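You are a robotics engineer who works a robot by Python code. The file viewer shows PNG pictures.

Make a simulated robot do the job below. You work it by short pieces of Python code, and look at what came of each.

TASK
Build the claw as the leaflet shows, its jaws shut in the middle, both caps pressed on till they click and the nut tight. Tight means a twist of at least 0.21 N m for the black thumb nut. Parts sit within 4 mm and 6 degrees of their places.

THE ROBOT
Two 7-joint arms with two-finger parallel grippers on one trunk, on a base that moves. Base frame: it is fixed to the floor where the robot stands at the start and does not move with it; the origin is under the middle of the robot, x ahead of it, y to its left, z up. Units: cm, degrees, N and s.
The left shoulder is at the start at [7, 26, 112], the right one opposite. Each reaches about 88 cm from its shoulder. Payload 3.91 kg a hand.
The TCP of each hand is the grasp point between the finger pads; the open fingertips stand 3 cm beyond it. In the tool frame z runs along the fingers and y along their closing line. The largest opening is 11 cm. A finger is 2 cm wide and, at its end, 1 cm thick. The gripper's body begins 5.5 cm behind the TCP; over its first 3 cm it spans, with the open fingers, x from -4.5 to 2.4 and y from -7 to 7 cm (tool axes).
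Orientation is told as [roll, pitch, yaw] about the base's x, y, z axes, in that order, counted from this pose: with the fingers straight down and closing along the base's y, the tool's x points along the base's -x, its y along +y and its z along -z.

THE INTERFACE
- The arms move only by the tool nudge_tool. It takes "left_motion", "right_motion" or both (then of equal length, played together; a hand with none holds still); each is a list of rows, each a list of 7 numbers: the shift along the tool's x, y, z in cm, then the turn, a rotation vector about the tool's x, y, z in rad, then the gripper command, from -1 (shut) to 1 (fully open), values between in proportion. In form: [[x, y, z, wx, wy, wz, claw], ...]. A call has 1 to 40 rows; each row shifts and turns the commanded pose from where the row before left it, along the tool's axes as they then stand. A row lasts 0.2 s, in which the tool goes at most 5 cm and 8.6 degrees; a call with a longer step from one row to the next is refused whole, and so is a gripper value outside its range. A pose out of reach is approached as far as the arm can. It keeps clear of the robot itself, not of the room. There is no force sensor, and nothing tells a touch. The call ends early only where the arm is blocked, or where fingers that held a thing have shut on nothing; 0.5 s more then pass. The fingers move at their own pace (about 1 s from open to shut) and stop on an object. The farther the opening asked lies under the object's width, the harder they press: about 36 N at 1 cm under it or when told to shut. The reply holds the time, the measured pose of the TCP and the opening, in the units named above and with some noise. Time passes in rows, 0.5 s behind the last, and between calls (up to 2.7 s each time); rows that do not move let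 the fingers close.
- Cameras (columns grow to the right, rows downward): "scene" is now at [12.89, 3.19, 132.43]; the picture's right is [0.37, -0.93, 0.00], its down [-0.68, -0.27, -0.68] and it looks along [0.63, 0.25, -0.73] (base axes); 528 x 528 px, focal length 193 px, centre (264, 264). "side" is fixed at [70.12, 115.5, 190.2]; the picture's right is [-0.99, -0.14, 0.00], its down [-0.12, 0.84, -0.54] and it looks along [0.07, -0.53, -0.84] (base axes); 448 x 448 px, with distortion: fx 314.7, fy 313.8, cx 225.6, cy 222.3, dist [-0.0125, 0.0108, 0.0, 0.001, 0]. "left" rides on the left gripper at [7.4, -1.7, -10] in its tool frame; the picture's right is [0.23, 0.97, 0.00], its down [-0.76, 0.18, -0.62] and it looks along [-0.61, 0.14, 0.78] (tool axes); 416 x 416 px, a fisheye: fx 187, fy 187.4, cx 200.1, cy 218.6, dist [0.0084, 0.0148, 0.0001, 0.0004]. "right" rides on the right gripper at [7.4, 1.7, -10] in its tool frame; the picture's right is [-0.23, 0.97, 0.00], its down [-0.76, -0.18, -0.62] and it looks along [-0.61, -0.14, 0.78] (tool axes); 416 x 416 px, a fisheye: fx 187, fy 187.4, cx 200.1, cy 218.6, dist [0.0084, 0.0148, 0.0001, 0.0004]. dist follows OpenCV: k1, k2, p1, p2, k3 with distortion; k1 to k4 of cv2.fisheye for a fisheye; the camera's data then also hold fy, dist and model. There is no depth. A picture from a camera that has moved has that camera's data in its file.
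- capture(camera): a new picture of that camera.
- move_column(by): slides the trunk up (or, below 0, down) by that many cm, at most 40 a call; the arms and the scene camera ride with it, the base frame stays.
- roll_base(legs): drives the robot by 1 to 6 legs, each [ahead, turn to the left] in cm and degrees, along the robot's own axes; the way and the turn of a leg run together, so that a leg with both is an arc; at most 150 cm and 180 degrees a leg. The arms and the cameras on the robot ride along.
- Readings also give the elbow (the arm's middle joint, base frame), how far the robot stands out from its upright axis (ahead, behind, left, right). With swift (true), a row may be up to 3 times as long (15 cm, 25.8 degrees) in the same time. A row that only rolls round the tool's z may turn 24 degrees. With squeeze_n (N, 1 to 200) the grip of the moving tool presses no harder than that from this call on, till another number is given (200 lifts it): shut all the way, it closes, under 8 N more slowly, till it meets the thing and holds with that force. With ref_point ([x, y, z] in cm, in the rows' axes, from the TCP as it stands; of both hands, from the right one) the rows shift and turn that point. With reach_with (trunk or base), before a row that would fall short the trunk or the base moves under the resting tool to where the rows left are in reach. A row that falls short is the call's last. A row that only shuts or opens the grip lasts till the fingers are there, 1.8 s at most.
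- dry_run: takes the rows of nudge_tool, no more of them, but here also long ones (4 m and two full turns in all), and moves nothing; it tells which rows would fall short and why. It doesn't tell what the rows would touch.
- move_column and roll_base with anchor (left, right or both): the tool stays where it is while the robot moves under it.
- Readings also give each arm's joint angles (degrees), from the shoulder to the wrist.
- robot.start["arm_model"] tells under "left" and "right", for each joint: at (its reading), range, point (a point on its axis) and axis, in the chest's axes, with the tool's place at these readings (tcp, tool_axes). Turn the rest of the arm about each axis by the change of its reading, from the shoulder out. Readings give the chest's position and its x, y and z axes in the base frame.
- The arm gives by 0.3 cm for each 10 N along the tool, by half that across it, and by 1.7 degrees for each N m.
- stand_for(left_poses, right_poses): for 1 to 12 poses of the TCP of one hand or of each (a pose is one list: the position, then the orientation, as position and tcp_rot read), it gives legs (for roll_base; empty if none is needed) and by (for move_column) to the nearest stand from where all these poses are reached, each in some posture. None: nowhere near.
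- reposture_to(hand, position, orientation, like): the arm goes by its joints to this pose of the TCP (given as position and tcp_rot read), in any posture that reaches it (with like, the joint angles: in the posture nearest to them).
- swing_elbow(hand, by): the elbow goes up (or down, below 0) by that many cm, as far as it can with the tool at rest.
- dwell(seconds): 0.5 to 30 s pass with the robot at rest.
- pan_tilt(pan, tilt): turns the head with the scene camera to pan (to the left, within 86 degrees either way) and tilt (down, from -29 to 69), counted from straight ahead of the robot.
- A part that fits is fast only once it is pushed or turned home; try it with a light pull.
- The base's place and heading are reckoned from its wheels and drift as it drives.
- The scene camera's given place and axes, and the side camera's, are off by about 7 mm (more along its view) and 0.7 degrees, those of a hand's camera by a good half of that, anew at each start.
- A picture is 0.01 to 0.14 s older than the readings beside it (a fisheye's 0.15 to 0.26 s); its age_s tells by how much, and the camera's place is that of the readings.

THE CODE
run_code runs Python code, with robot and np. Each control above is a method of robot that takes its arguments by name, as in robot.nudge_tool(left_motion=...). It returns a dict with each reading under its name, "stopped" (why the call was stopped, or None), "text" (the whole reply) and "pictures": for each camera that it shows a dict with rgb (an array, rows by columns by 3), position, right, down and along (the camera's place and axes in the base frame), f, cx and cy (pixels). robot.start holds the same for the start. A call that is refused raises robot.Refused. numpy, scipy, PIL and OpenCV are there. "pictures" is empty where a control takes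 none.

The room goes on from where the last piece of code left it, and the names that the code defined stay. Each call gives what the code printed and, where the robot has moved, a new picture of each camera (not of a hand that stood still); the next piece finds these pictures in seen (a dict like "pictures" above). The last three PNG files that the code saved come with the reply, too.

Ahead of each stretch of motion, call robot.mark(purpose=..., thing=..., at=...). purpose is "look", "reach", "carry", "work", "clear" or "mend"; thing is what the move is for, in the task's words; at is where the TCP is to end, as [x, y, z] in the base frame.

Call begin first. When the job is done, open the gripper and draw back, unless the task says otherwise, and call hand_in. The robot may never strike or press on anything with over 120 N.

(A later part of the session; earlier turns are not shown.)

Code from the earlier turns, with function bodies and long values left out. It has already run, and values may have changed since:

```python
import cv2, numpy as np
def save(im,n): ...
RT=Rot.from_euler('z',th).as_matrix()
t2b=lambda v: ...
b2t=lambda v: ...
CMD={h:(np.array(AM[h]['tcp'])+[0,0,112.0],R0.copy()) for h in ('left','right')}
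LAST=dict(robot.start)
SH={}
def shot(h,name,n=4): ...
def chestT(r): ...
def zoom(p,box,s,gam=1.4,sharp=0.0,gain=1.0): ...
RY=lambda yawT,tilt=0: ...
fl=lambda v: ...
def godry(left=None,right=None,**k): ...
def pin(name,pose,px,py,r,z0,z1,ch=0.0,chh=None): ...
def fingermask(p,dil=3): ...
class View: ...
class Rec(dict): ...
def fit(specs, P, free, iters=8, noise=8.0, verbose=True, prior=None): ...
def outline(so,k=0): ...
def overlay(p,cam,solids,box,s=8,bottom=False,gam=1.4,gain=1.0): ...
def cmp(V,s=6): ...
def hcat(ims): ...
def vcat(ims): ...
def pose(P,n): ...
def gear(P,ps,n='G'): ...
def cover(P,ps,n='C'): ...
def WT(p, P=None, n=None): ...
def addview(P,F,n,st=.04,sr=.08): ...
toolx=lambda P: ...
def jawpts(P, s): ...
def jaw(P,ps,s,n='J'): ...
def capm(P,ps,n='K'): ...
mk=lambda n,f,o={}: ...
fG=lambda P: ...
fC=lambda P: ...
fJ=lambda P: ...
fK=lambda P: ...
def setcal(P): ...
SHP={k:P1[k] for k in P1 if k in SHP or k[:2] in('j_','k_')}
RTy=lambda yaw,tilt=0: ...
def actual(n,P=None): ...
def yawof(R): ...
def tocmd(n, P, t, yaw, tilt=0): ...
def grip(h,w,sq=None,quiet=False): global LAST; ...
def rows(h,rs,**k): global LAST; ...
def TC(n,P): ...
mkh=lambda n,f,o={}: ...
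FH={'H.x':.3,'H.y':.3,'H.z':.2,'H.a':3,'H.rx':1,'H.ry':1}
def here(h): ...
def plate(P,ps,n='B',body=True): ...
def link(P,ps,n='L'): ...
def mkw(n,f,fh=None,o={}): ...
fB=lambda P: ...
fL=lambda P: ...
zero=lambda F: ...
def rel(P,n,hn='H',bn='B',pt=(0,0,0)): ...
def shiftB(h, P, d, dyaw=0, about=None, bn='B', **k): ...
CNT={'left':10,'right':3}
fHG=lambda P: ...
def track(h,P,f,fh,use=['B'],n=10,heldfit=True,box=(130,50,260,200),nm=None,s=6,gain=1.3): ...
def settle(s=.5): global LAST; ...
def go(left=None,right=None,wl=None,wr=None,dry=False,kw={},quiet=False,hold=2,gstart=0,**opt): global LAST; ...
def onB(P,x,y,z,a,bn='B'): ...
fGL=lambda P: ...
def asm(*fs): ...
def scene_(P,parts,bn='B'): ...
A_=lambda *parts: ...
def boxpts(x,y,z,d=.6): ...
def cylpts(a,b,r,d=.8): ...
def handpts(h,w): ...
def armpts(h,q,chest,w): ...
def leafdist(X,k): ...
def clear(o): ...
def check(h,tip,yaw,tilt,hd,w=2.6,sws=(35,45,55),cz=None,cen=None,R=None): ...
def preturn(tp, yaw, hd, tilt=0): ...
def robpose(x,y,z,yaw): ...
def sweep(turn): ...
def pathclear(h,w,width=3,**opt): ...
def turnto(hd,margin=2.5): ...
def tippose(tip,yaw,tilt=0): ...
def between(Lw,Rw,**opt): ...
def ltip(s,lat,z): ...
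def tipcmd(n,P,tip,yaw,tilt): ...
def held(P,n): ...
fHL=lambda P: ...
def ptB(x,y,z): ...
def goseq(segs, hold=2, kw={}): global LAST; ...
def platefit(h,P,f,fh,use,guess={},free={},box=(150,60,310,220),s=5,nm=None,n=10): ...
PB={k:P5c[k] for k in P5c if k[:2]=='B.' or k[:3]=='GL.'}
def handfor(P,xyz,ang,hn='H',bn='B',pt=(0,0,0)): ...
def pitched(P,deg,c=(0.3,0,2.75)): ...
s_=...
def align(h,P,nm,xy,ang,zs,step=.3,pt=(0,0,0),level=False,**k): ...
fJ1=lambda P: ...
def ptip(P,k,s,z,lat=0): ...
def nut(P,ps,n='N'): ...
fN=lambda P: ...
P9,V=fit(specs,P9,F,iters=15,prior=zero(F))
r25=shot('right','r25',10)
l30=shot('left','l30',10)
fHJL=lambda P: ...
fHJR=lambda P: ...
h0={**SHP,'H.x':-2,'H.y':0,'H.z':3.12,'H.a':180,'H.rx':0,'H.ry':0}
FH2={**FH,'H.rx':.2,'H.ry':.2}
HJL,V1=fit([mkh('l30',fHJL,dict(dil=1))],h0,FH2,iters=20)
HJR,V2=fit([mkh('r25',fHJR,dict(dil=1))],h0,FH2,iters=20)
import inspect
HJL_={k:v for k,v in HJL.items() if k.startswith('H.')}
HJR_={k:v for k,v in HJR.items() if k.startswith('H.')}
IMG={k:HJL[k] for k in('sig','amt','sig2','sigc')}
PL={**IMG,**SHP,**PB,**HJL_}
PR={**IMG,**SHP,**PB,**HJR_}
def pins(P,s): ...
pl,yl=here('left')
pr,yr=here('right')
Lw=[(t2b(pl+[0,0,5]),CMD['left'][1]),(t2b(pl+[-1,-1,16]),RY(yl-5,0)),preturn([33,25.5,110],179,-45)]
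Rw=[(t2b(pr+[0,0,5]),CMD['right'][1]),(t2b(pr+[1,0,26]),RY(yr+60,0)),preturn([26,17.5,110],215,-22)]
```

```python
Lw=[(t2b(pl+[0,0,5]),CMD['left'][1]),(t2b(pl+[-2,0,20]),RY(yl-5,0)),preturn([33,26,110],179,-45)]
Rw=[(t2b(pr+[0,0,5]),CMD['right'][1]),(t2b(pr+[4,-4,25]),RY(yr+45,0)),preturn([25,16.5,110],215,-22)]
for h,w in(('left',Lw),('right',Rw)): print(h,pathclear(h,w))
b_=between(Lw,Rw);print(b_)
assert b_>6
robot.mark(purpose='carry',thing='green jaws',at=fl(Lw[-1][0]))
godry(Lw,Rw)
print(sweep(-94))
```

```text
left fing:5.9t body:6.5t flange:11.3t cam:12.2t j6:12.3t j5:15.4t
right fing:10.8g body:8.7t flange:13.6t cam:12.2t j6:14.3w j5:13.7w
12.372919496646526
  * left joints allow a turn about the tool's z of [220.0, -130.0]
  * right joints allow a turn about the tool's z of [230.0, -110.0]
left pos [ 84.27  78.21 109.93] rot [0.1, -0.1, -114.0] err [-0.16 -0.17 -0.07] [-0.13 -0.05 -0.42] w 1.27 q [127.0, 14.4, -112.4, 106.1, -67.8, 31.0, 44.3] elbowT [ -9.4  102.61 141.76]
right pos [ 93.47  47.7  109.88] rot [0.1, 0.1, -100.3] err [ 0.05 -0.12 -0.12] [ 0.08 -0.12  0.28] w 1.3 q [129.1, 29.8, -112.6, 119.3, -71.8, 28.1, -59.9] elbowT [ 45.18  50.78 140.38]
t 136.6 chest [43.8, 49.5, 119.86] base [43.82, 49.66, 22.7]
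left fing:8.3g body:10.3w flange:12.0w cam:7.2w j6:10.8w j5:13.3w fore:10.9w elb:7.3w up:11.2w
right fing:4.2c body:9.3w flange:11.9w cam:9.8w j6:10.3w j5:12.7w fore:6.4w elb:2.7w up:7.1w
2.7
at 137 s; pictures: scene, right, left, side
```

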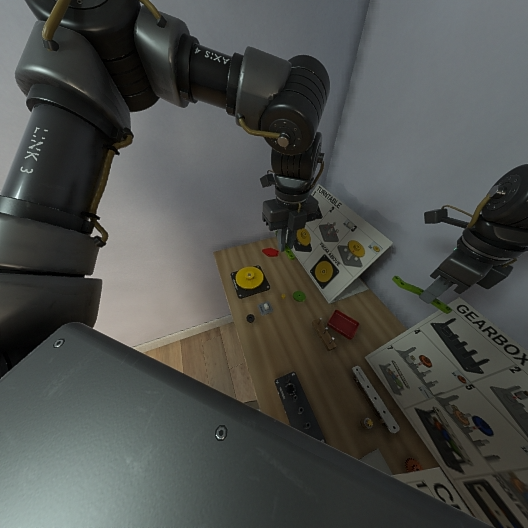

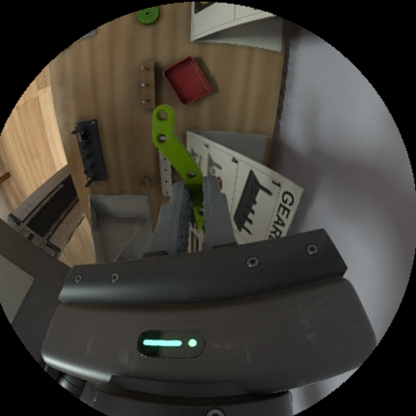

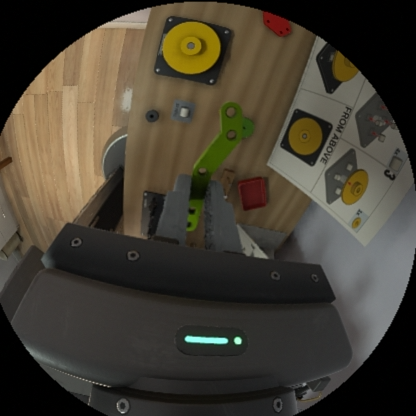

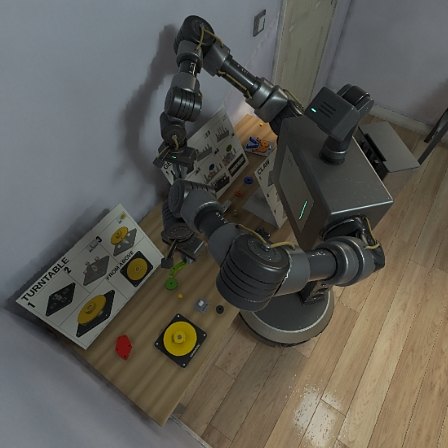

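```python
robot.mark(purpose='carry',thing='green jaws',at=fl(t2b([33,26,110])))
turnto(-45)
print(here('left'),here('right'))
g,l,a,d=pins(PL,1);t_,y_=handfor(PL,[*g,.78],a);print(t_,y_)
Lw=[(t2b([38,19.5,106]),RY(y_,0)),(t2b(t_+[0,-1.5,12]),RY(y_,0)),(t2b(t_+[0,0,3.2]),RY(y_,0))]
print(pathclear('left',Lw,1.3));print(go(Lw,dry=True))
check('left',t_-[0,0,3],y_,0,-45,w=1.3)
```

```text
left fing:8.3g body:10.3w flange:12.0w cam:7.2w j6:10.8w j5:13.3w fore:10.9w elb:7.3w up:11.2w
right fing:4.2c body:9.3w flange:11.9w cam:9.8w j6:10.3w j5:12.7w fore:6.4w elb:2.7w up:7.1w
left pos [ 68.87   6.84 110.  ] rot [0.1, -0.1, 151.3] err [-0.25  0.28  0.  ] [-0.04  0.14 -0.29] w 1.27 q [127.0, 14.5, -112.3, 106.0, -67.9, 31.0, 44.2] elbowT [ 40.32  48.61 141.36]
right pos [ 37.63   0.09 109.81] rot [0.2, 0.1, 164.7] err [-0.29 -0.09 -0.19] [-0.22 -0.04  0.11] w 1.3 q [129.2, 29.9, -112.5, 119.2, -71.9, 28.2, -59.9] elbowT [-15.73  -1.73 140.51]
t 141.2 chest [43.77, 49.48, 119.86] base [43.64, 49.85, -72.2]
[[0.3022, -0.9533, -0.0001], [0.9533, 0.3022, 0.0002], [-0.0001, -0.0002, 1.0]] -72.41117191720024 T [ -9.26  52.41 119.86] -45.71117191720023
(array([ 32.67,  25.45, 110.  ]), np.float64(178.28882808279977)) (array([  7.66,   5.73, 110.  ]), np.float64(-168.71117191720023))
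[39.29 21.62 80.7 ] -181.0367988425292
fing:5.1g body:1.8g flange:5.5g cam:4.5g j6:5.5g j5:7.8g
(9, 'every row is in reach')
   sw 35 mg 10 [  98    5 -137   82  -45   13   34] fing:5.1g body:1.8g flange:4.6g cam:5.0g j6:5.2g j5:9.3g fore:8.6g elb:6.5w up:10.3w
   sw 45 mg 22 [  93    9 -125   80  -56    8   27] fing:5.1g body:1.8g flange:4.6g cam:5.0g j6:5.4g j5:8.8g fore:7.9g elb:5.5w up:9.0w
   sw 55 mg 18 [  87   11 -114   78  -66    2   22] fing:5.1g body:1.8g flange:4.6g cam:5.0g j6:5.4g j5:8.3g fore:6.9g elb:5.4w up:8.3w
at 141 s; pictures: scene, right, left, side
```

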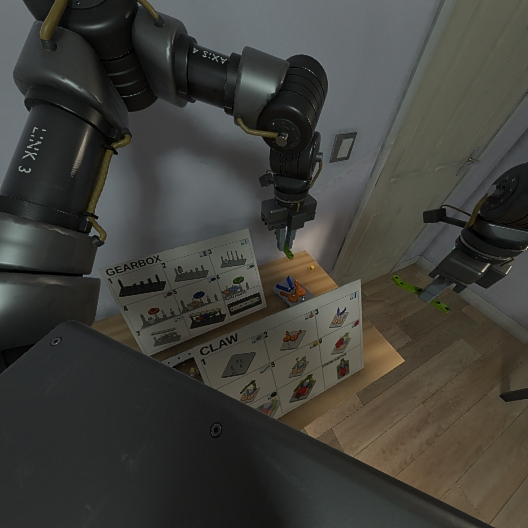

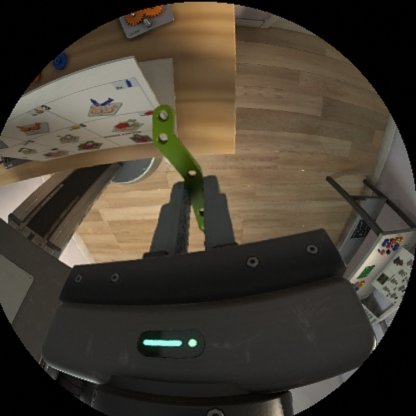

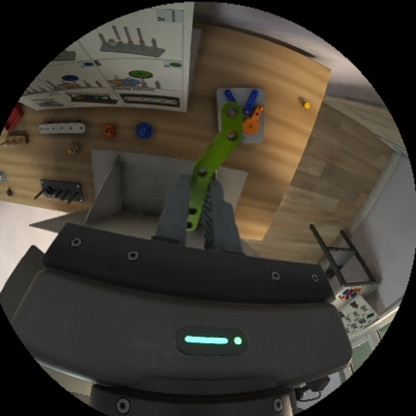

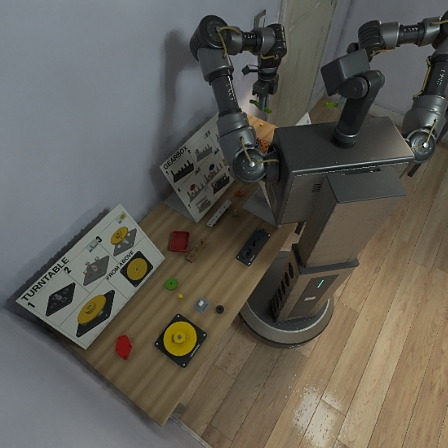

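```python
A4=A_('GL','GR','LL','LR')
P,nm=platefit('left',PL,A4,fHJL,['B','G','L'],box=(195,70,285,160),s=8)
print({k:round(float(P[k]),2) for k in('B.x','B.y','B.z','B.a')})
```

```text
it 13 last 0.2 rms [[4.2, 0.6, 1.1]]
  B.x=33.853(0.046)  B.y=16.276(0.033)  B.a=16.203(0.163)  B.z=76.792(0.069)  l31.x=-0.000(0.001)  l31.y=0.000(0.001)  l31.z=0.000(0.001)  l31.rx=0.124(0.051)  l31.ry=-0.052(0.074)  l31.rz=-0.002(0.097)
Traceback (most recent call last):
  File "code89", line 3, in <module>
    P,nm=platefit('left',PL,A4,fHJL,['B','G','L'],box=(195,70,285,160),s=8)
         ~~~~~~~~^^^^^^^^^^^^^^^^^^^^^^^^^^^^^^^^^^^^^^^^^^^^^^^^^^^^^^^^^^
  File "code62", line 9, in platefit
    save(hcat([overlay(SH[nm],*s_[1](P),box,s,gain=1.3),zoom(SH[nm],box,s,sharp=.5,gain=1.3)]),'a.png')
               ~~~~~~~^^^^^^^^^^^^^^^^^^^^^^^^^^^^^^^^^
  File "code11", line 20, in zoom
    return np.ascontiguousarray(g(np.clip(cv2.resize(im[y0:y1,x0:x1],None,fx=s,fy=s,interpolation=cv2.INTER_CUBIC)*gain,0,255),gam))
                                ~^^^^^^^^^^^^^^^^^^^^^^^^^^^^^^^^^^^^^^^^^^^^^^^^^^^^^^^^^^^^^^^^^^^^^^^^^^^^^^^^^^^^^^^^^^^^^^^^^^
TypeError: 'numpy.ndarray' object is not callable
at 141 s; pictures: none, as the robot has not moved
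```

```python
g=lambda im,k=1.6:np.clip(255*(im/255.)**(1/k),0,255).astype(np.uint8)
PL.update({'B.x':33.9,'B.y':16.2,'B.a':16.3})
gp,lp,ja,jd=pins(PL,1);t_,y_=handfor(PL,[*gp,.78],ja);print(t_,y_)
Lw=[(t2b([37.5,19,106]),RY(y_,0)),(t2b(t_+[0,-1.5,12]),RY(y_,0)),(t2b(t_+[0,-.1,2.8]),RY(y_,0))]
print(pathclear('left',Lw,1.3))
robot.mark(purpose='carry',thing='left green jaw',at=fl(t2b(t_)))
godry(Lw)
FA={'GL.a':1.5,'GR.a':1.5,'LL.a':2,'LR.a':2}
P,nm=platefit('left',PL,A4,fHJL,['B','G','L'],free=FA,box=(150,60,330,240),s=4)
```

```text
[38.85 21.2  80.7 ] -181.51152746949563
fing:5.6g body:2.4g flange:6.0g cam:5.1g j6:5.9g j5:8.2g
  * left joints allow a turn about the tool's z of [210.0, -150.0]
left pos [72.21  0.22 83.49] rot [0.1, -0.1, 151.3] err [-0.48  0.33 -0.01] [-0.04  0.14 -0.49] w 1.27 q [97.2, 8.3, -127.2, 84.1, -54.4, 10.8, 30.4] elbowT [ 42.84  40.92 122.59]
t 143.8 chest [43.78, 49.69, 119.78] base [43.64, 49.85, -72.2]
it 10 last 0.2 rms [[4.1, 0.7, 1.0]]
  B.x=34.056(0.011)  B.y=16.156(0.012)  B.a=16.412(0.110)  B.z=76.771(0.015)  GL.a=24.599(0.832)  GR.a=-25.698(0.102)  LL.a=25.053(0.157)  LR.a=-25.846(0.142)  l32.x=-0.000(0.001)  l32.y=0.000(0.001)  l32.z=0.000(0.001)  l32.rx=0.037(0.071)  l32.ry=-0.122(0.077)  l32.rz=-0.000(0.088)
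l32 rel [3.752, 4.199, 3.534] [-0.07, -0.062, -18.076]
at 144 s; pictures: scene, left, side, a.png
```

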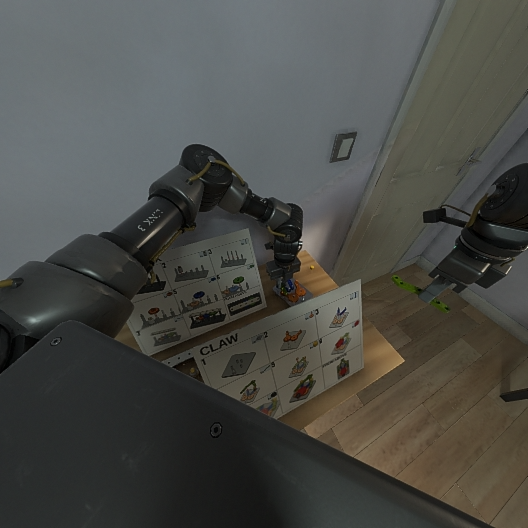

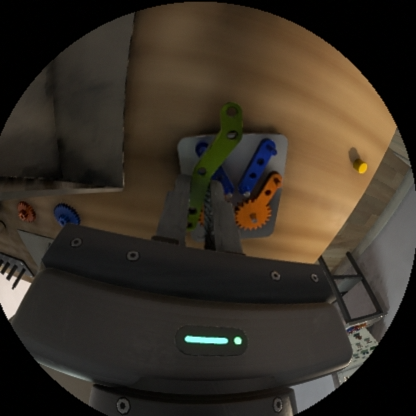

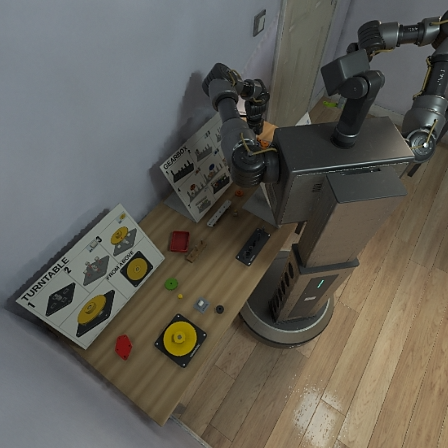

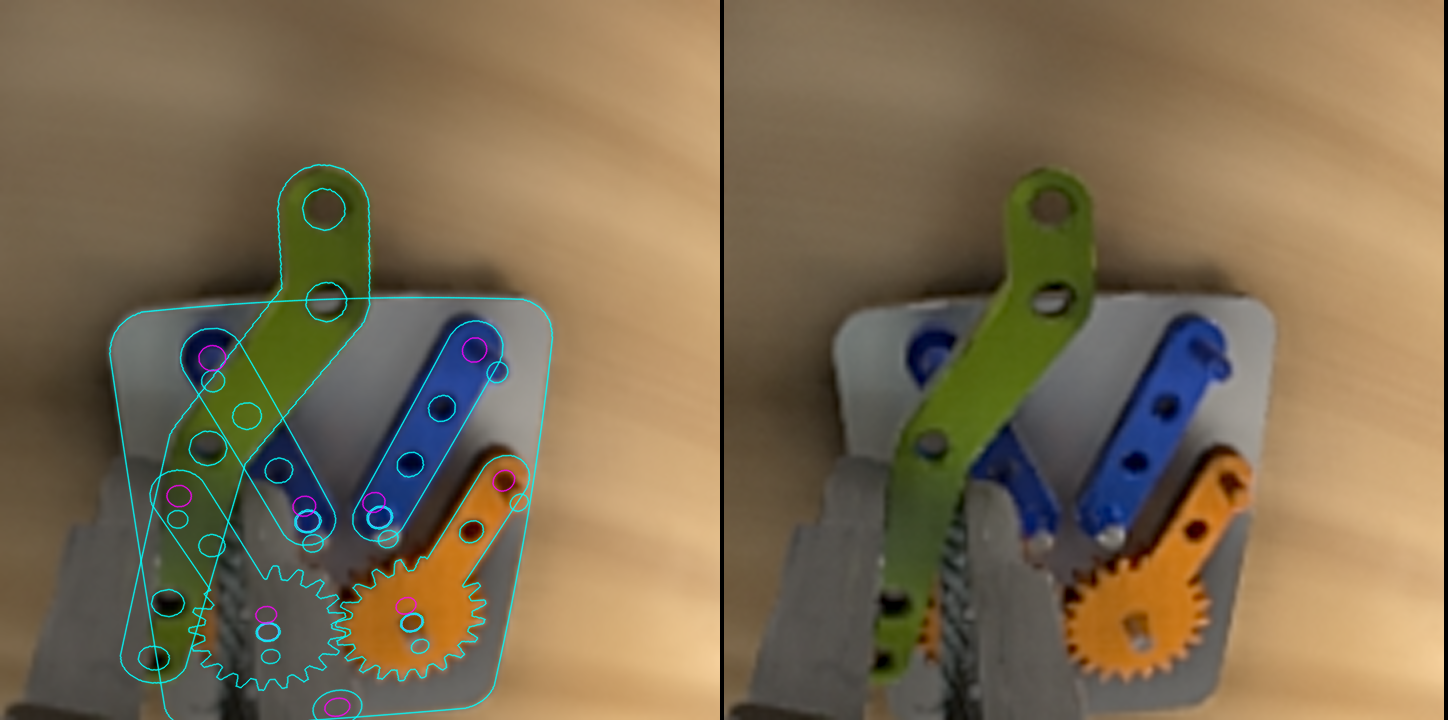

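```python
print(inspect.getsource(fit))
s_=mkw(nm,A4,fHJL,dict(use=['B','G','L']))
save(hcat([overlay(SH[nm],*s_[1](P),(172,125,292,245),7,gain=1.5),zoom(SH[nm],(172,125,292,245),7,sharp=.5,gain=1.5)]),'a.png')
```

```text
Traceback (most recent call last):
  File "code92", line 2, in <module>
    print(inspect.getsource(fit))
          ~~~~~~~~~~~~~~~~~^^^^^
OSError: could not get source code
at 144 s; pictures: none, as the robot has not moved
```

```python
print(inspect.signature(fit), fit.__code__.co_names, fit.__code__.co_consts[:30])
s_=mkw(nm,A4,fHJL,dict(use=['B','G','L']))
save(hcat([overlay(SH[nm],*s_[1](P),(172,125,292,245),7,gain=1.5),zoom(SH[nm],(172,125,292,245),7,sharp=.5,gain=1.5)]),'a.png')
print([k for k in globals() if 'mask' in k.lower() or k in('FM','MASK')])
```

```text
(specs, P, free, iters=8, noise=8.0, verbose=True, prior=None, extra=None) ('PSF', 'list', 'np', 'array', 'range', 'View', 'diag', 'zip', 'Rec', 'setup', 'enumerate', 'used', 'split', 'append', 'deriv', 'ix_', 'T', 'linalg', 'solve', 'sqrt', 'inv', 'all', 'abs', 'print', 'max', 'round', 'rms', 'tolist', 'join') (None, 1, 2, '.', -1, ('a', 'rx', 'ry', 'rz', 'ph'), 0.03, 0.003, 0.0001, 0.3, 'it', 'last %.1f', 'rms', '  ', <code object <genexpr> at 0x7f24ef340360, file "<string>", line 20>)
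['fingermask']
at 144 s; pictures: a.png
```

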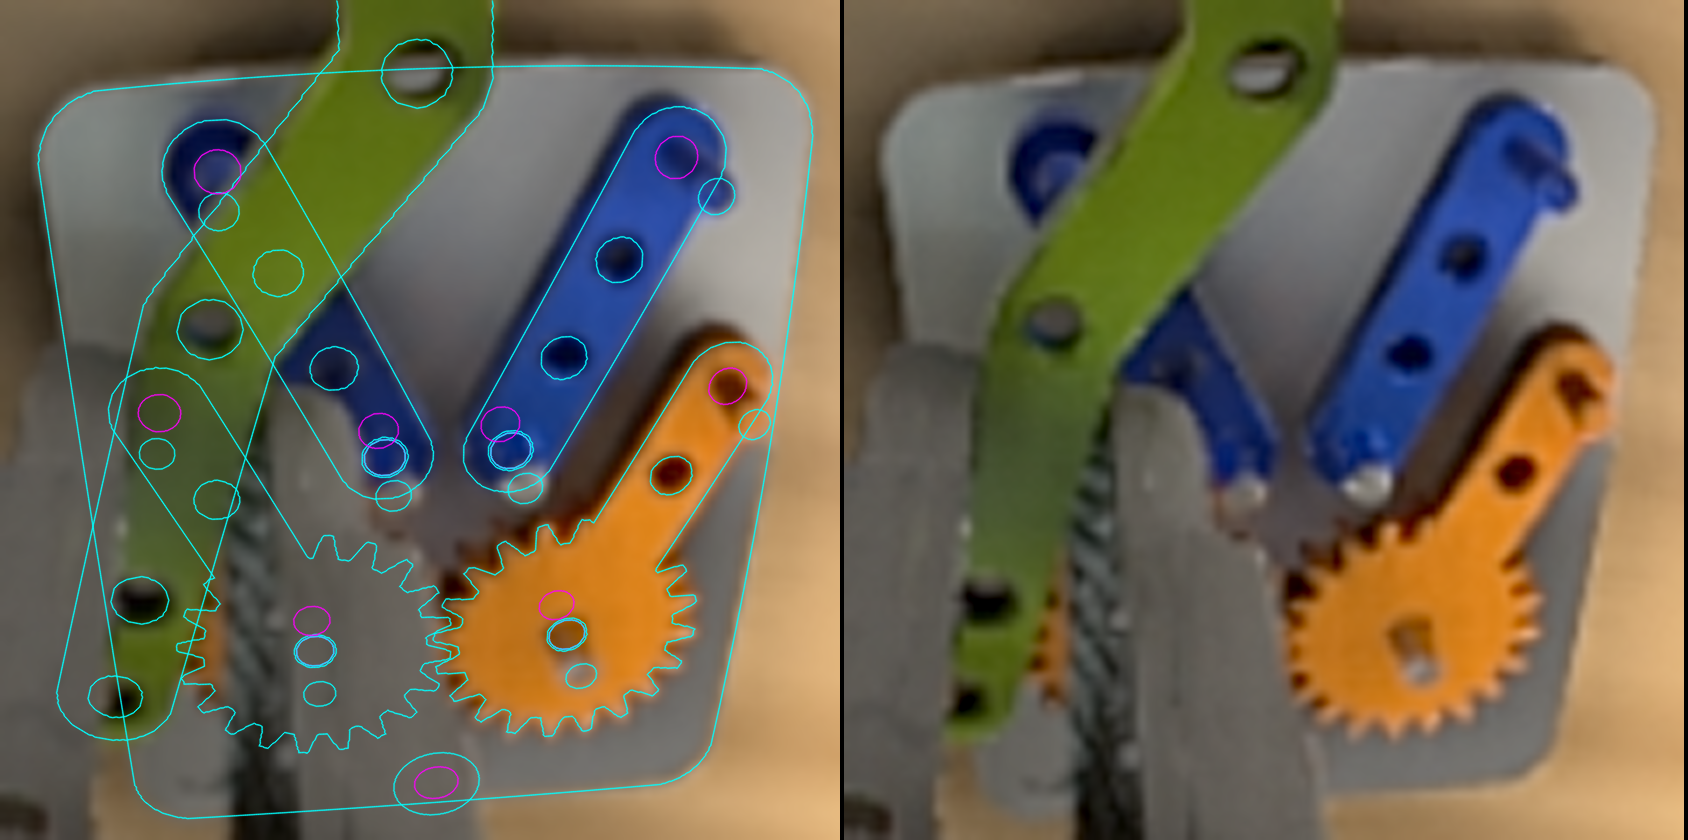

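```python
P.update({'GL.a':25.0,'LL.a':25.25})
Pl=dict(P)
gp,lp,ja,jd=pins(Pl,1);print(gp,lp,ja,jd)
PT2=(SHP['j_x2'],0,0)
align('left',Pl,nm,lp,ja,[2.9,2.55],pt=PT2,step=.4)
P,nm=track('left',Pl,A4,fHJL,use=['B','G','L'],box=(165,95,305,245),s=6)
print(rel(P,nm,pt=PT2),lp,gp)
```

```text
[4.34 4.03] [7.73 2.95] -17.71081612444496 3.5610650445364103
shift [[0.582, -0.142, -0.638], [0.582, -0.142, -0.988]] turn [0.   0.   0.37]
  * left joints allow a turn about the tool's z of [210.0, -150.0]
left pos [72.84 -0.15 82.54] rot [0.1, -0.2, 151.7] err [-0.39  0.21  0.03] [ 0.01  0.22 -0.45] w 1.27 q [96.0, 8.3, -127.7, 82.3, -53.8, 10.7, 29.4] elbowT [ 42.83  40.74 121.8 ]
t 145.3 chest [43.77, 49.69, 119.78] base [43.64, 49.85, -72.2]
it 5 last 0.2 rms [[4.8, 0.8, 1.2]]
  l33.x=0.006(0.008)  l33.y=0.009(0.008)  l33.z=-0.107(0.012)  l33.rx=0.057(0.072)  l33.ry=-0.204(0.068)  l33.rz=0.183(0.042)
it 6 last 0.2 rms [[3.4, 0.3, 0.9]]
  H.x=-1.995(0.012)  H.y=0.021(0.014)  H.z=3.160(0.029)  H.a=180.281(0.138)  H.rx=-0.435(0.713)  H.ry=1.869(0.380)
l33 rel [4.325, 4.01, 2.518] [-0.051, -0.104, -17.406]
actual-cmd [-0.45  0.02 -0.12]
(array([7.73, 2.94, 2.52]), array([ -0.05,  -0.1 , -17.41])) [7.73 2.95] [4.34 4.03]
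at 145 s; pictures: scene, left, side, a.png
```

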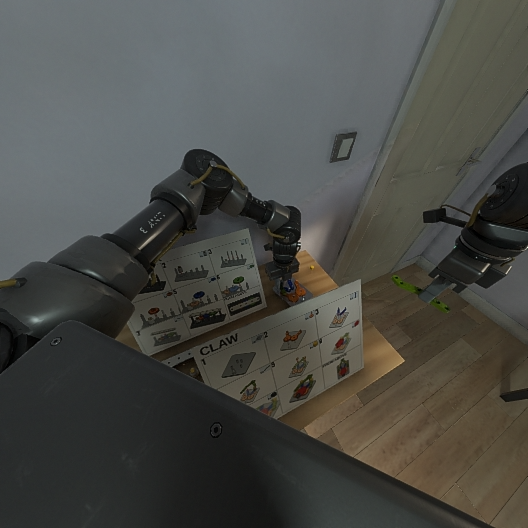

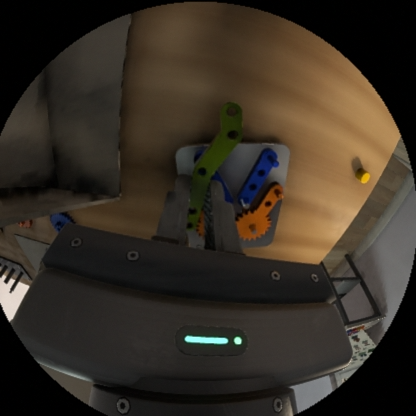

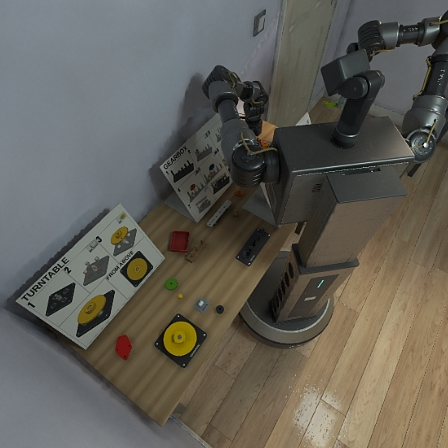

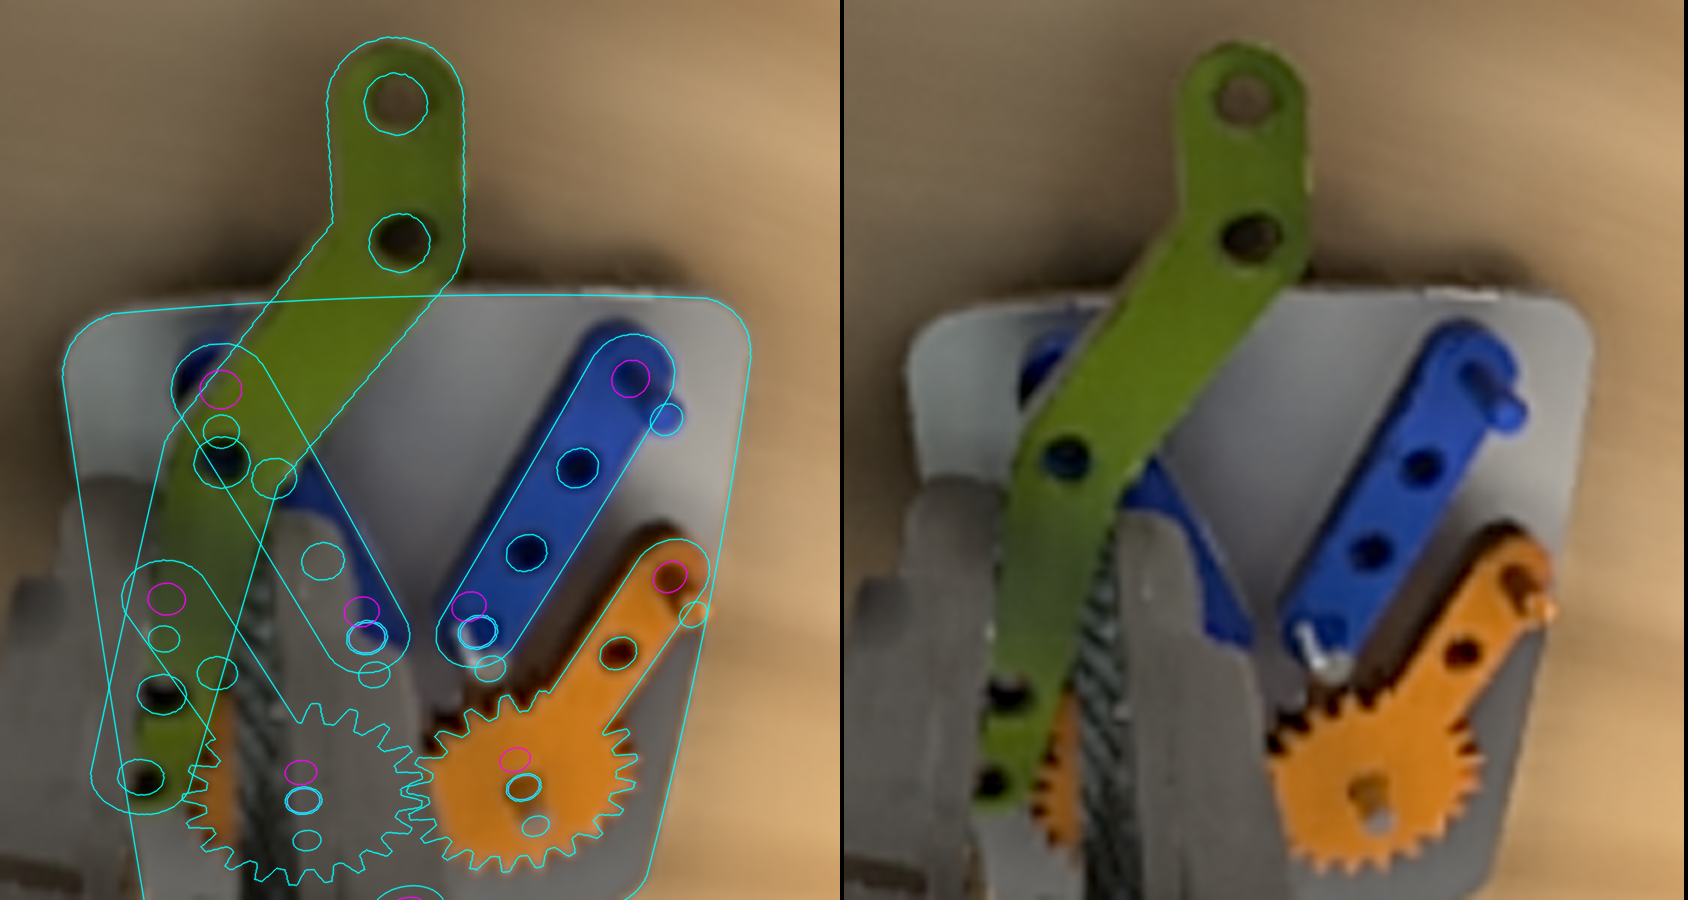

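```python
print(FH)
for ns in (['l31'],['l32'],['l33'],['l31','l32','l33']):
    Q=dict(P)
    for n_ in ns:
        if n_+'.x' not in Q: addview(Q,{},n_,.1,.1)
    Q,_=fit([mkh(n_,fHJL) for n_ in ns],Q,FH,iters=15)
    print(ns,rel(Q,'l33'),rel(Q,'l33',pt=PT2)[0])
QL=Q
```

```text
{'H.x': 0.3, 'H.y': 0.3, 'H.z': 0.2, 'H.a': 3, 'H.rx': 1, 'H.ry': 1}
it 7 last 0.2 rms [[5.1, 1.0, 1.7]]
  H.x=-1.973(0.012)  H.y=-0.020(0.010)  H.z=3.091(0.020)  H.a=180.594(0.082)  H.rx=1.756(0.614)  H.ry=-0.078(0.319)
['l31'] (array([4.27, 4.  , 2.53]), array([  1.73,  -0.11, -17.2 ])) [7.69 2.94 2.53]
it 8 last 0.2 rms [[4.4, 0.4, 1.0]]
  H.x=-1.980(0.013)  H.y=0.045(0.015)  H.z=3.147(0.029)  H.a=180.490(0.146)  H.rx=-0.436(0.679)  H.ry=2.020(0.426)
['l32'] (array([4.25, 3.94, 2.47]), array([ -0.46,   1.99, -17.31])) [7.65 2.87 2.35]
it 6 last 0.2 rms [[4.3, 0.5, 1.0]]
  H.x=-1.994(0.012)  H.y=0.027(0.014)  H.z=3.143(0.027)  H.a=180.390(0.138)  H.rx=-0.112(0.732)  H.ry=2.039(0.379)
['l33'] (array([4.24, 3.96, 2.48]), array([ -0.14,   2.01, -17.41])) [7.64 2.89 2.35]
it 9 last 0.2 rms [[5.4, 0.9, 1.6], [4.4, 0.4, 1.0], [4.3, 0.5, 1.0]]
  H.x=-1.993(0.007)  H.y=0.006(0.007)  H.z=3.122(0.013)  H.a=180.263(0.065)  H.rx=0.549(0.456)  H.ry=1.991(0.220)
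['l31', 'l32', 'l33'] (array([4.25, 3.98, 2.5 ]), array([  0.52,   1.96, -17.52])) [7.65 2.9  2.37]
at 145 s; pictures: none, as the robot has not moved
```

```python
bx=(180,95,250,235)
save(hcat([zoom(SH[n_],bx,6,sharp=.5,gain=1.6) for n_ in('l30','l31','l32','l33')]),'a.png')
Q=dict(QL);addview(Q,{},'l30',.1,.1)
save(hcat([overlay(SH[n_],TC(n_,Q),fHJL(Q),bx,6,gain=1.6) for n_ in('l30','l31','l32','l33')]),'b.png')
```

```text
at 145 s; pictures: a.png, b.png
```

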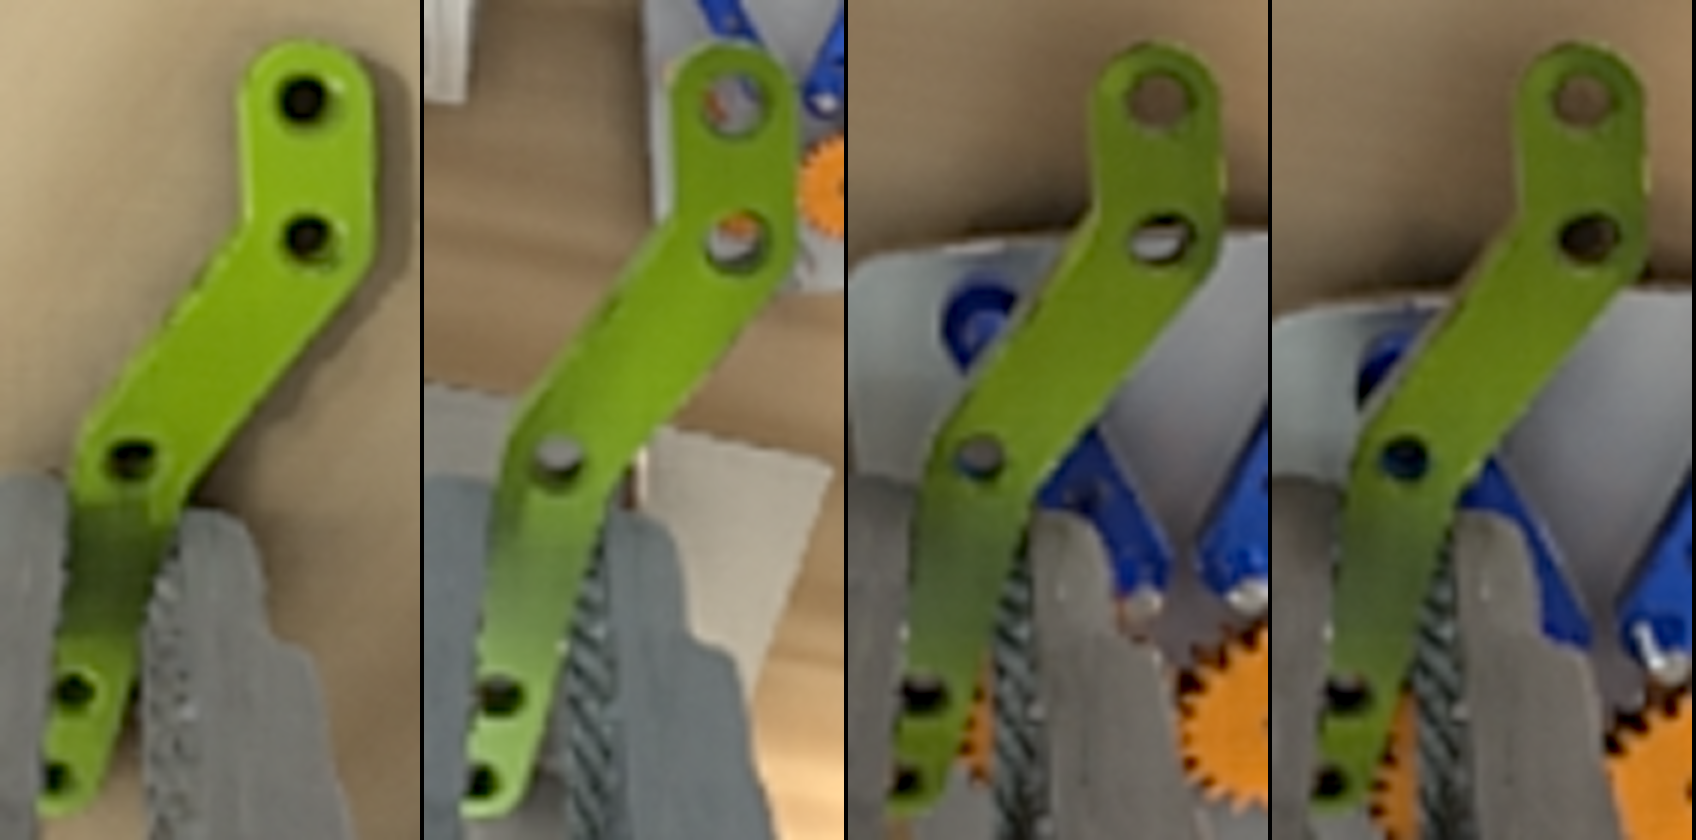

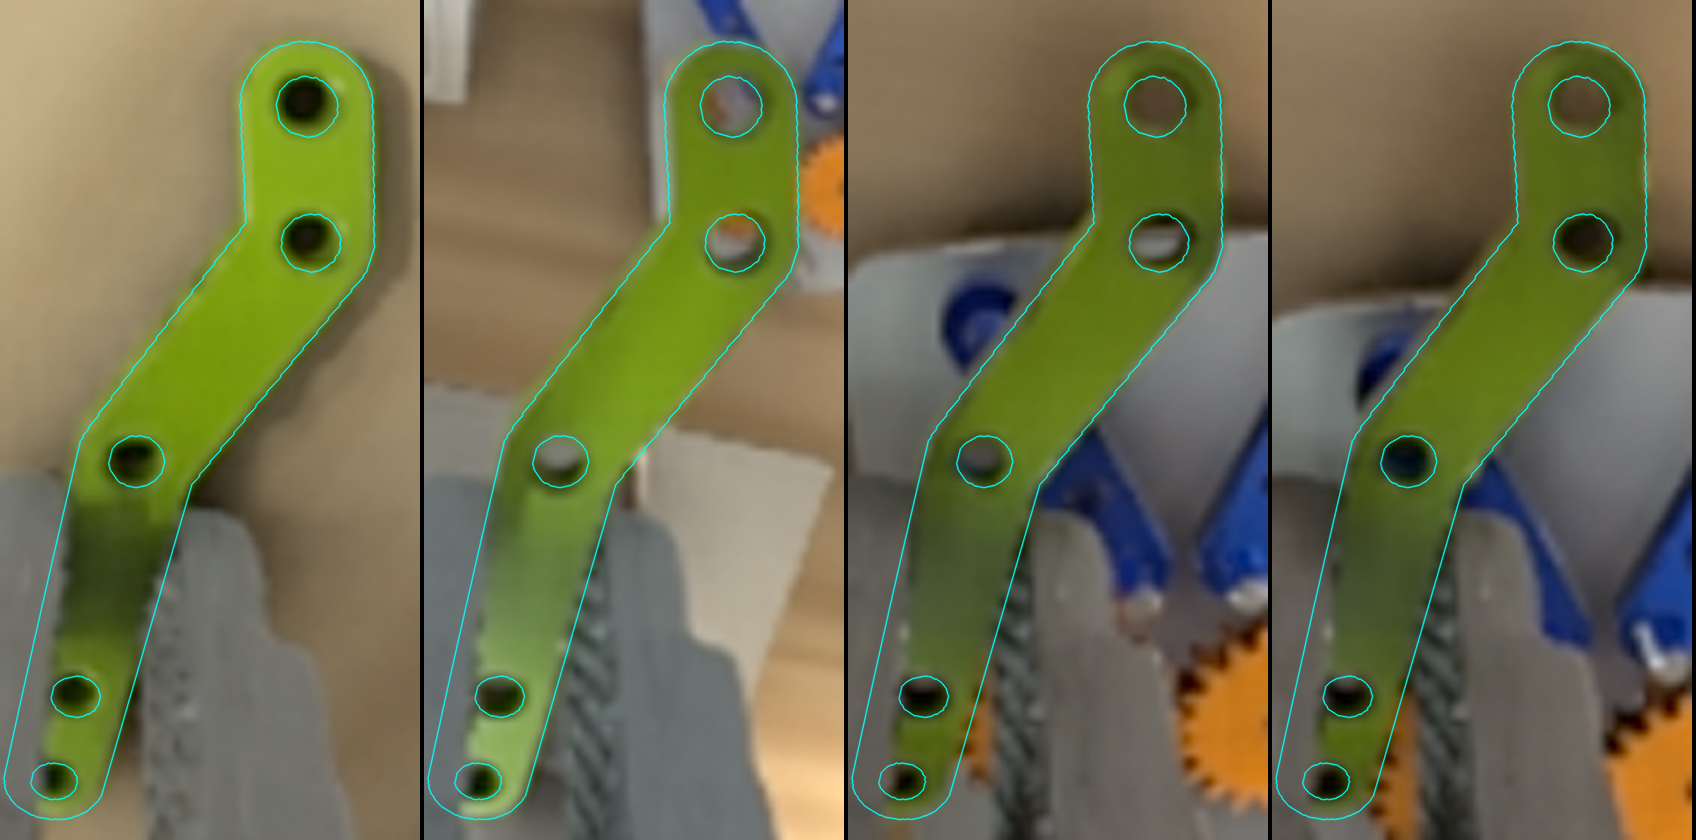

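```python
P.update({'H.x':-1.955,'H.y':-.03,'H.a':180.4});Pl.update({'H.x':-1.955,'H.y':-.03,'H.a':180.4})
align('left',P,nm,lp,ja,[2.42,2.0],pt=PT2,step=.2)
P,nm=track('left',Pl,A4,fHJL,use=['B','G','L'],box=(165,95,305,245),s=6)
print(rel(P,nm,pt=PT2),lp,gp)
save(hcat([zoom(SH[n_],bx,6,sharp=.5,gain=1.6) for n_ in('l33',nm)]),'b.png')
```

```text
shift [[0.029, 0.017, -0.104], [0.029, 0.017, -0.524]] turn [ 0.    0.   -0.31]
  * left joints allow a turn about the tool's z of [210.0, -160.0]
left pos [72.95 -0.16 81.9 ] rot [0.1, -0.2, 151.7] err [-0.32  0.18 -0.09] [ 0.01  0.22 -0.14] w 1.27 q [94.0, 9.0, -125.4, 81.1, -55.8, 9.1, 27.7] elbowT [ 43.13  40.91 121.19]
t 146.6 chest [43.72, 49.72, 120.2] base [43.64, 49.85, -72.2]
it 8 last 0.2 rms [[5.3, 0.9, 1.2]]
  l34.x=0.028(0.008)  l34.y=0.083(0.007)  l34.z=-0.091(0.011)  l34.rx=0.176(0.065)  l34.ry=-0.167(0.067)  l34.rz=0.183(0.041)
it 4 last 0.1 rms [[3.3, 0.4, 1.0]]
  H.x=-1.984(0.012)  H.y=0.029(0.015)  H.z=3.128(0.025)  H.a=180.444(0.135)  H.rx=-0.165(0.756)  H.ry=1.731(0.389)
l34 rel [4.405, 4.042, 1.926] [0.039, -0.118, -17.397]
actual-cmd [-0.38  0.05 -0.19]
(array([7.81, 2.97, 1.93]), array([  0.04,  -0.12, -17.4 ])) [7.73 2.95] [4.34 4.03]
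at 147 s; pictures: scene, left, side, a.png, b.png
```

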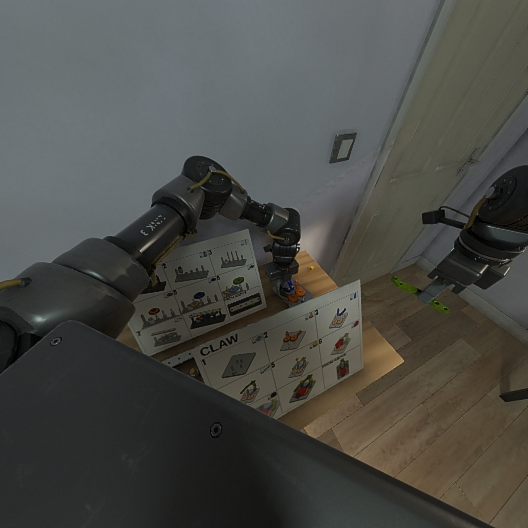

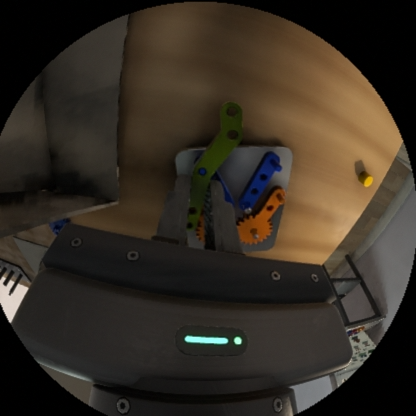

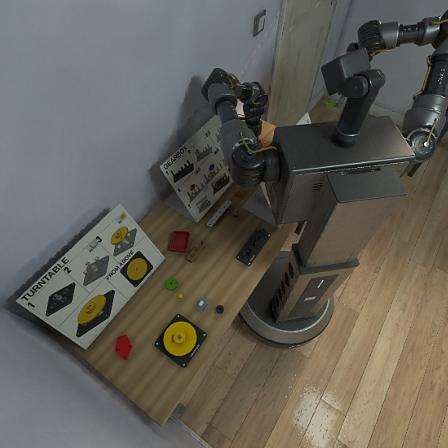

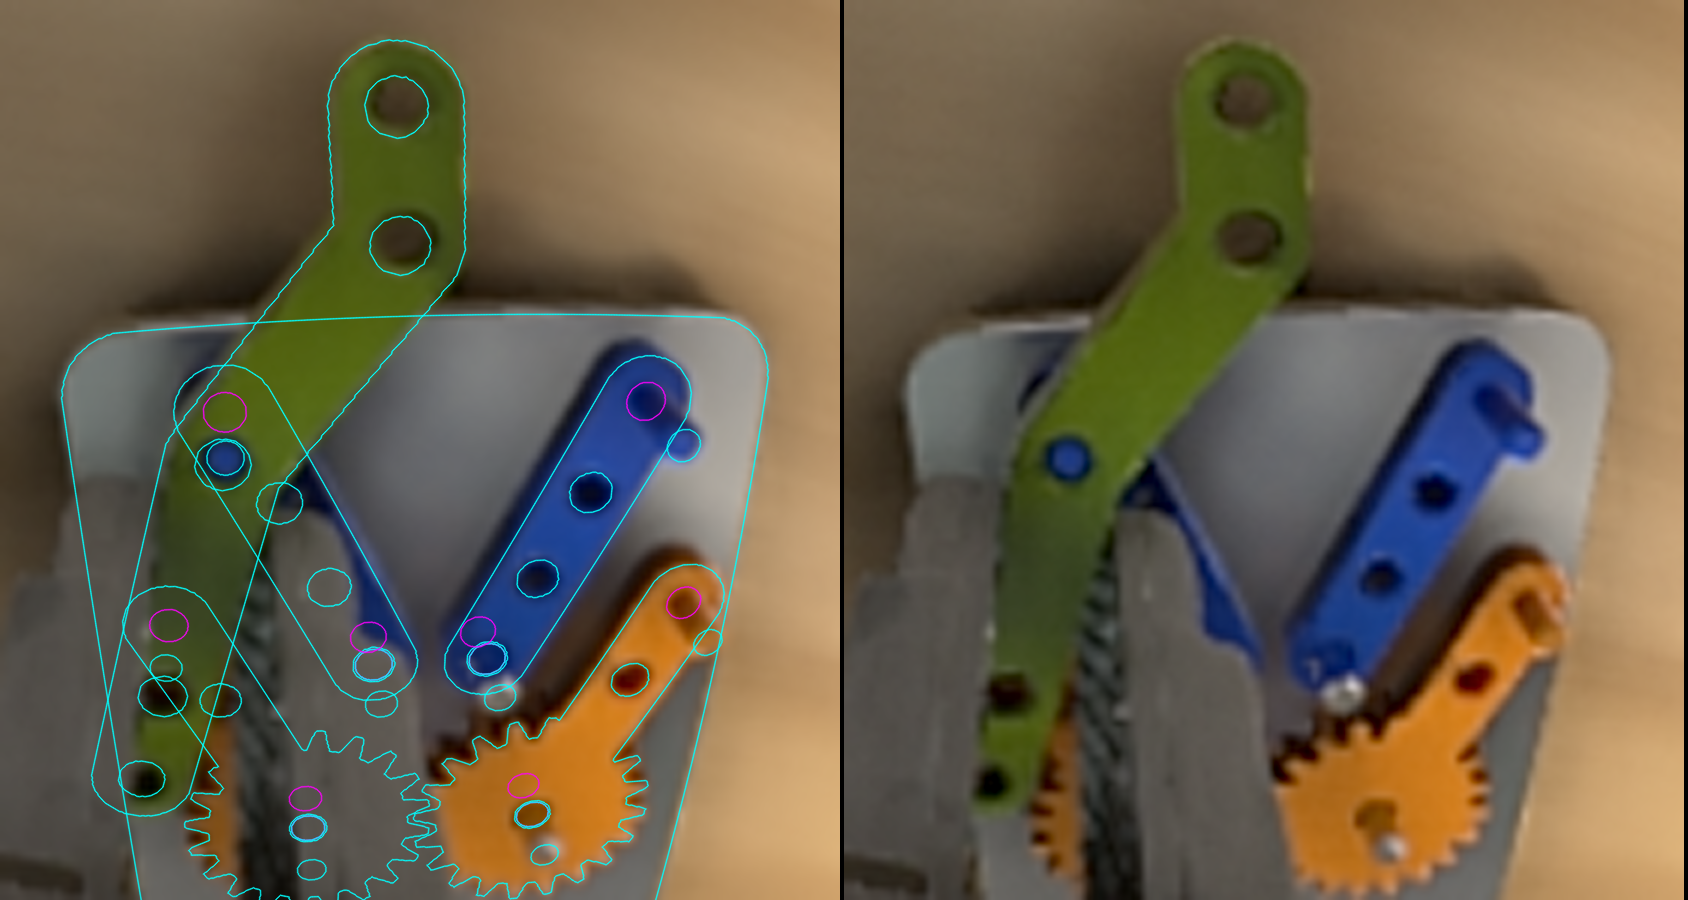

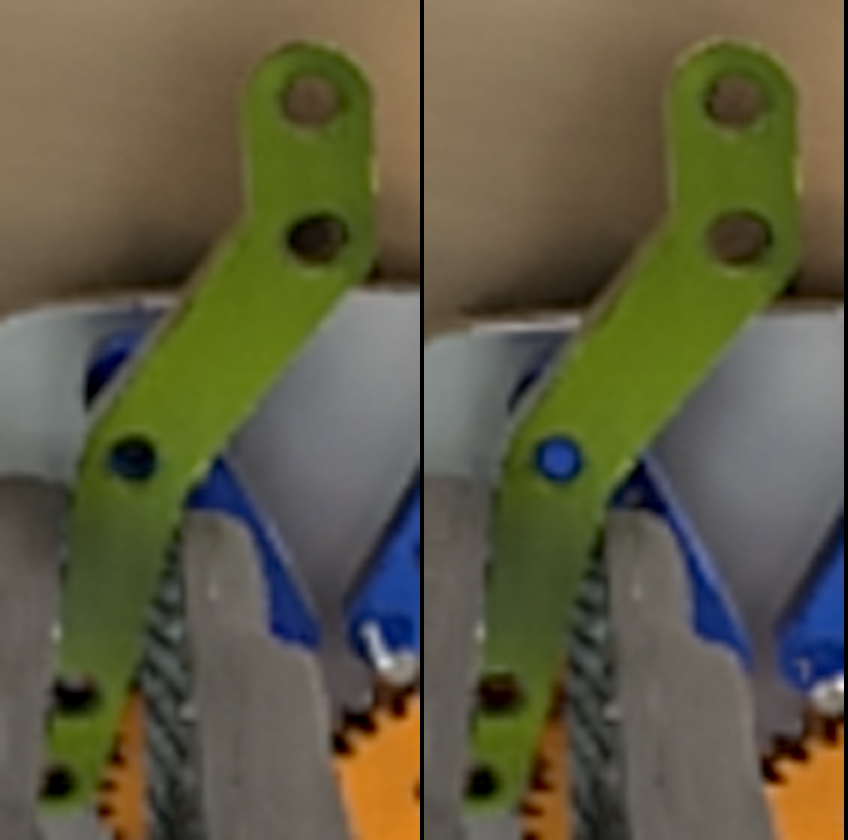

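```python
shiftB('left',P,[[-.04,-.005,-.05],[-.04,-.005,-.5]],step=.2)
P,nm=track('left',Pl,A4,fHJL,use=['B','G','L'],box=(165,95,305,245),s=6)
print(rel(P,nm,pt=PT2),lp,gp)
save(hcat([zoom(SH[n_],bx,6,sharp=.5,gain=1.6) for n_ in('l33',nm)]),'b.png')
```

```text
* left joints allow a turn about the tool's z of [210.0, -160.0]
left pos [72.66 -0.16 81.41] rot [0.1, -0.2, 151.6] err [-0.56  0.18 -0.08] [ 0.01  0.22 -0.24] w 1.27 q [93.4, 8.8, -125.6, 80.7, -55.6, 8.8, 27.6] elbowT [ 42.88  40.78 120.7 ]
t 147.9 chest [43.74, 49.73, 120.2] base [43.64, 49.85, -72.2]
it 12 last 0.2 rms [[5.8, 1.2, 1.4]]
  l35.x=0.027(0.008)  l35.y=0.135(0.008)  l35.z=-0.078(0.012)  l35.rx=0.095(0.068)  l35.ry=-0.216(0.072)  l35.rz=0.111(0.043)
it 3 last 0.2 rms [[3.5, 0.4, 1.0]]
  H.x=-1.991(0.014)  H.y=0.029(0.015)  H.z=3.133(0.029)  H.a=180.381(0.139)  H.rx=-0.016(0.764)  H.ry=2.022(0.410)
l35 rel [4.286, 4.075, 1.415] [0.001, -0.129, -17.491]
actual-cmd [-0.47  0.06 -0.2 ]
(array([7.69, 3.  , 1.42]), array([  0.  ,  -0.13, -17.49])) [7.73 2.95] [4.34 4.03]
at 148 s; pictures: scene, left, side, a.png, b.png
```

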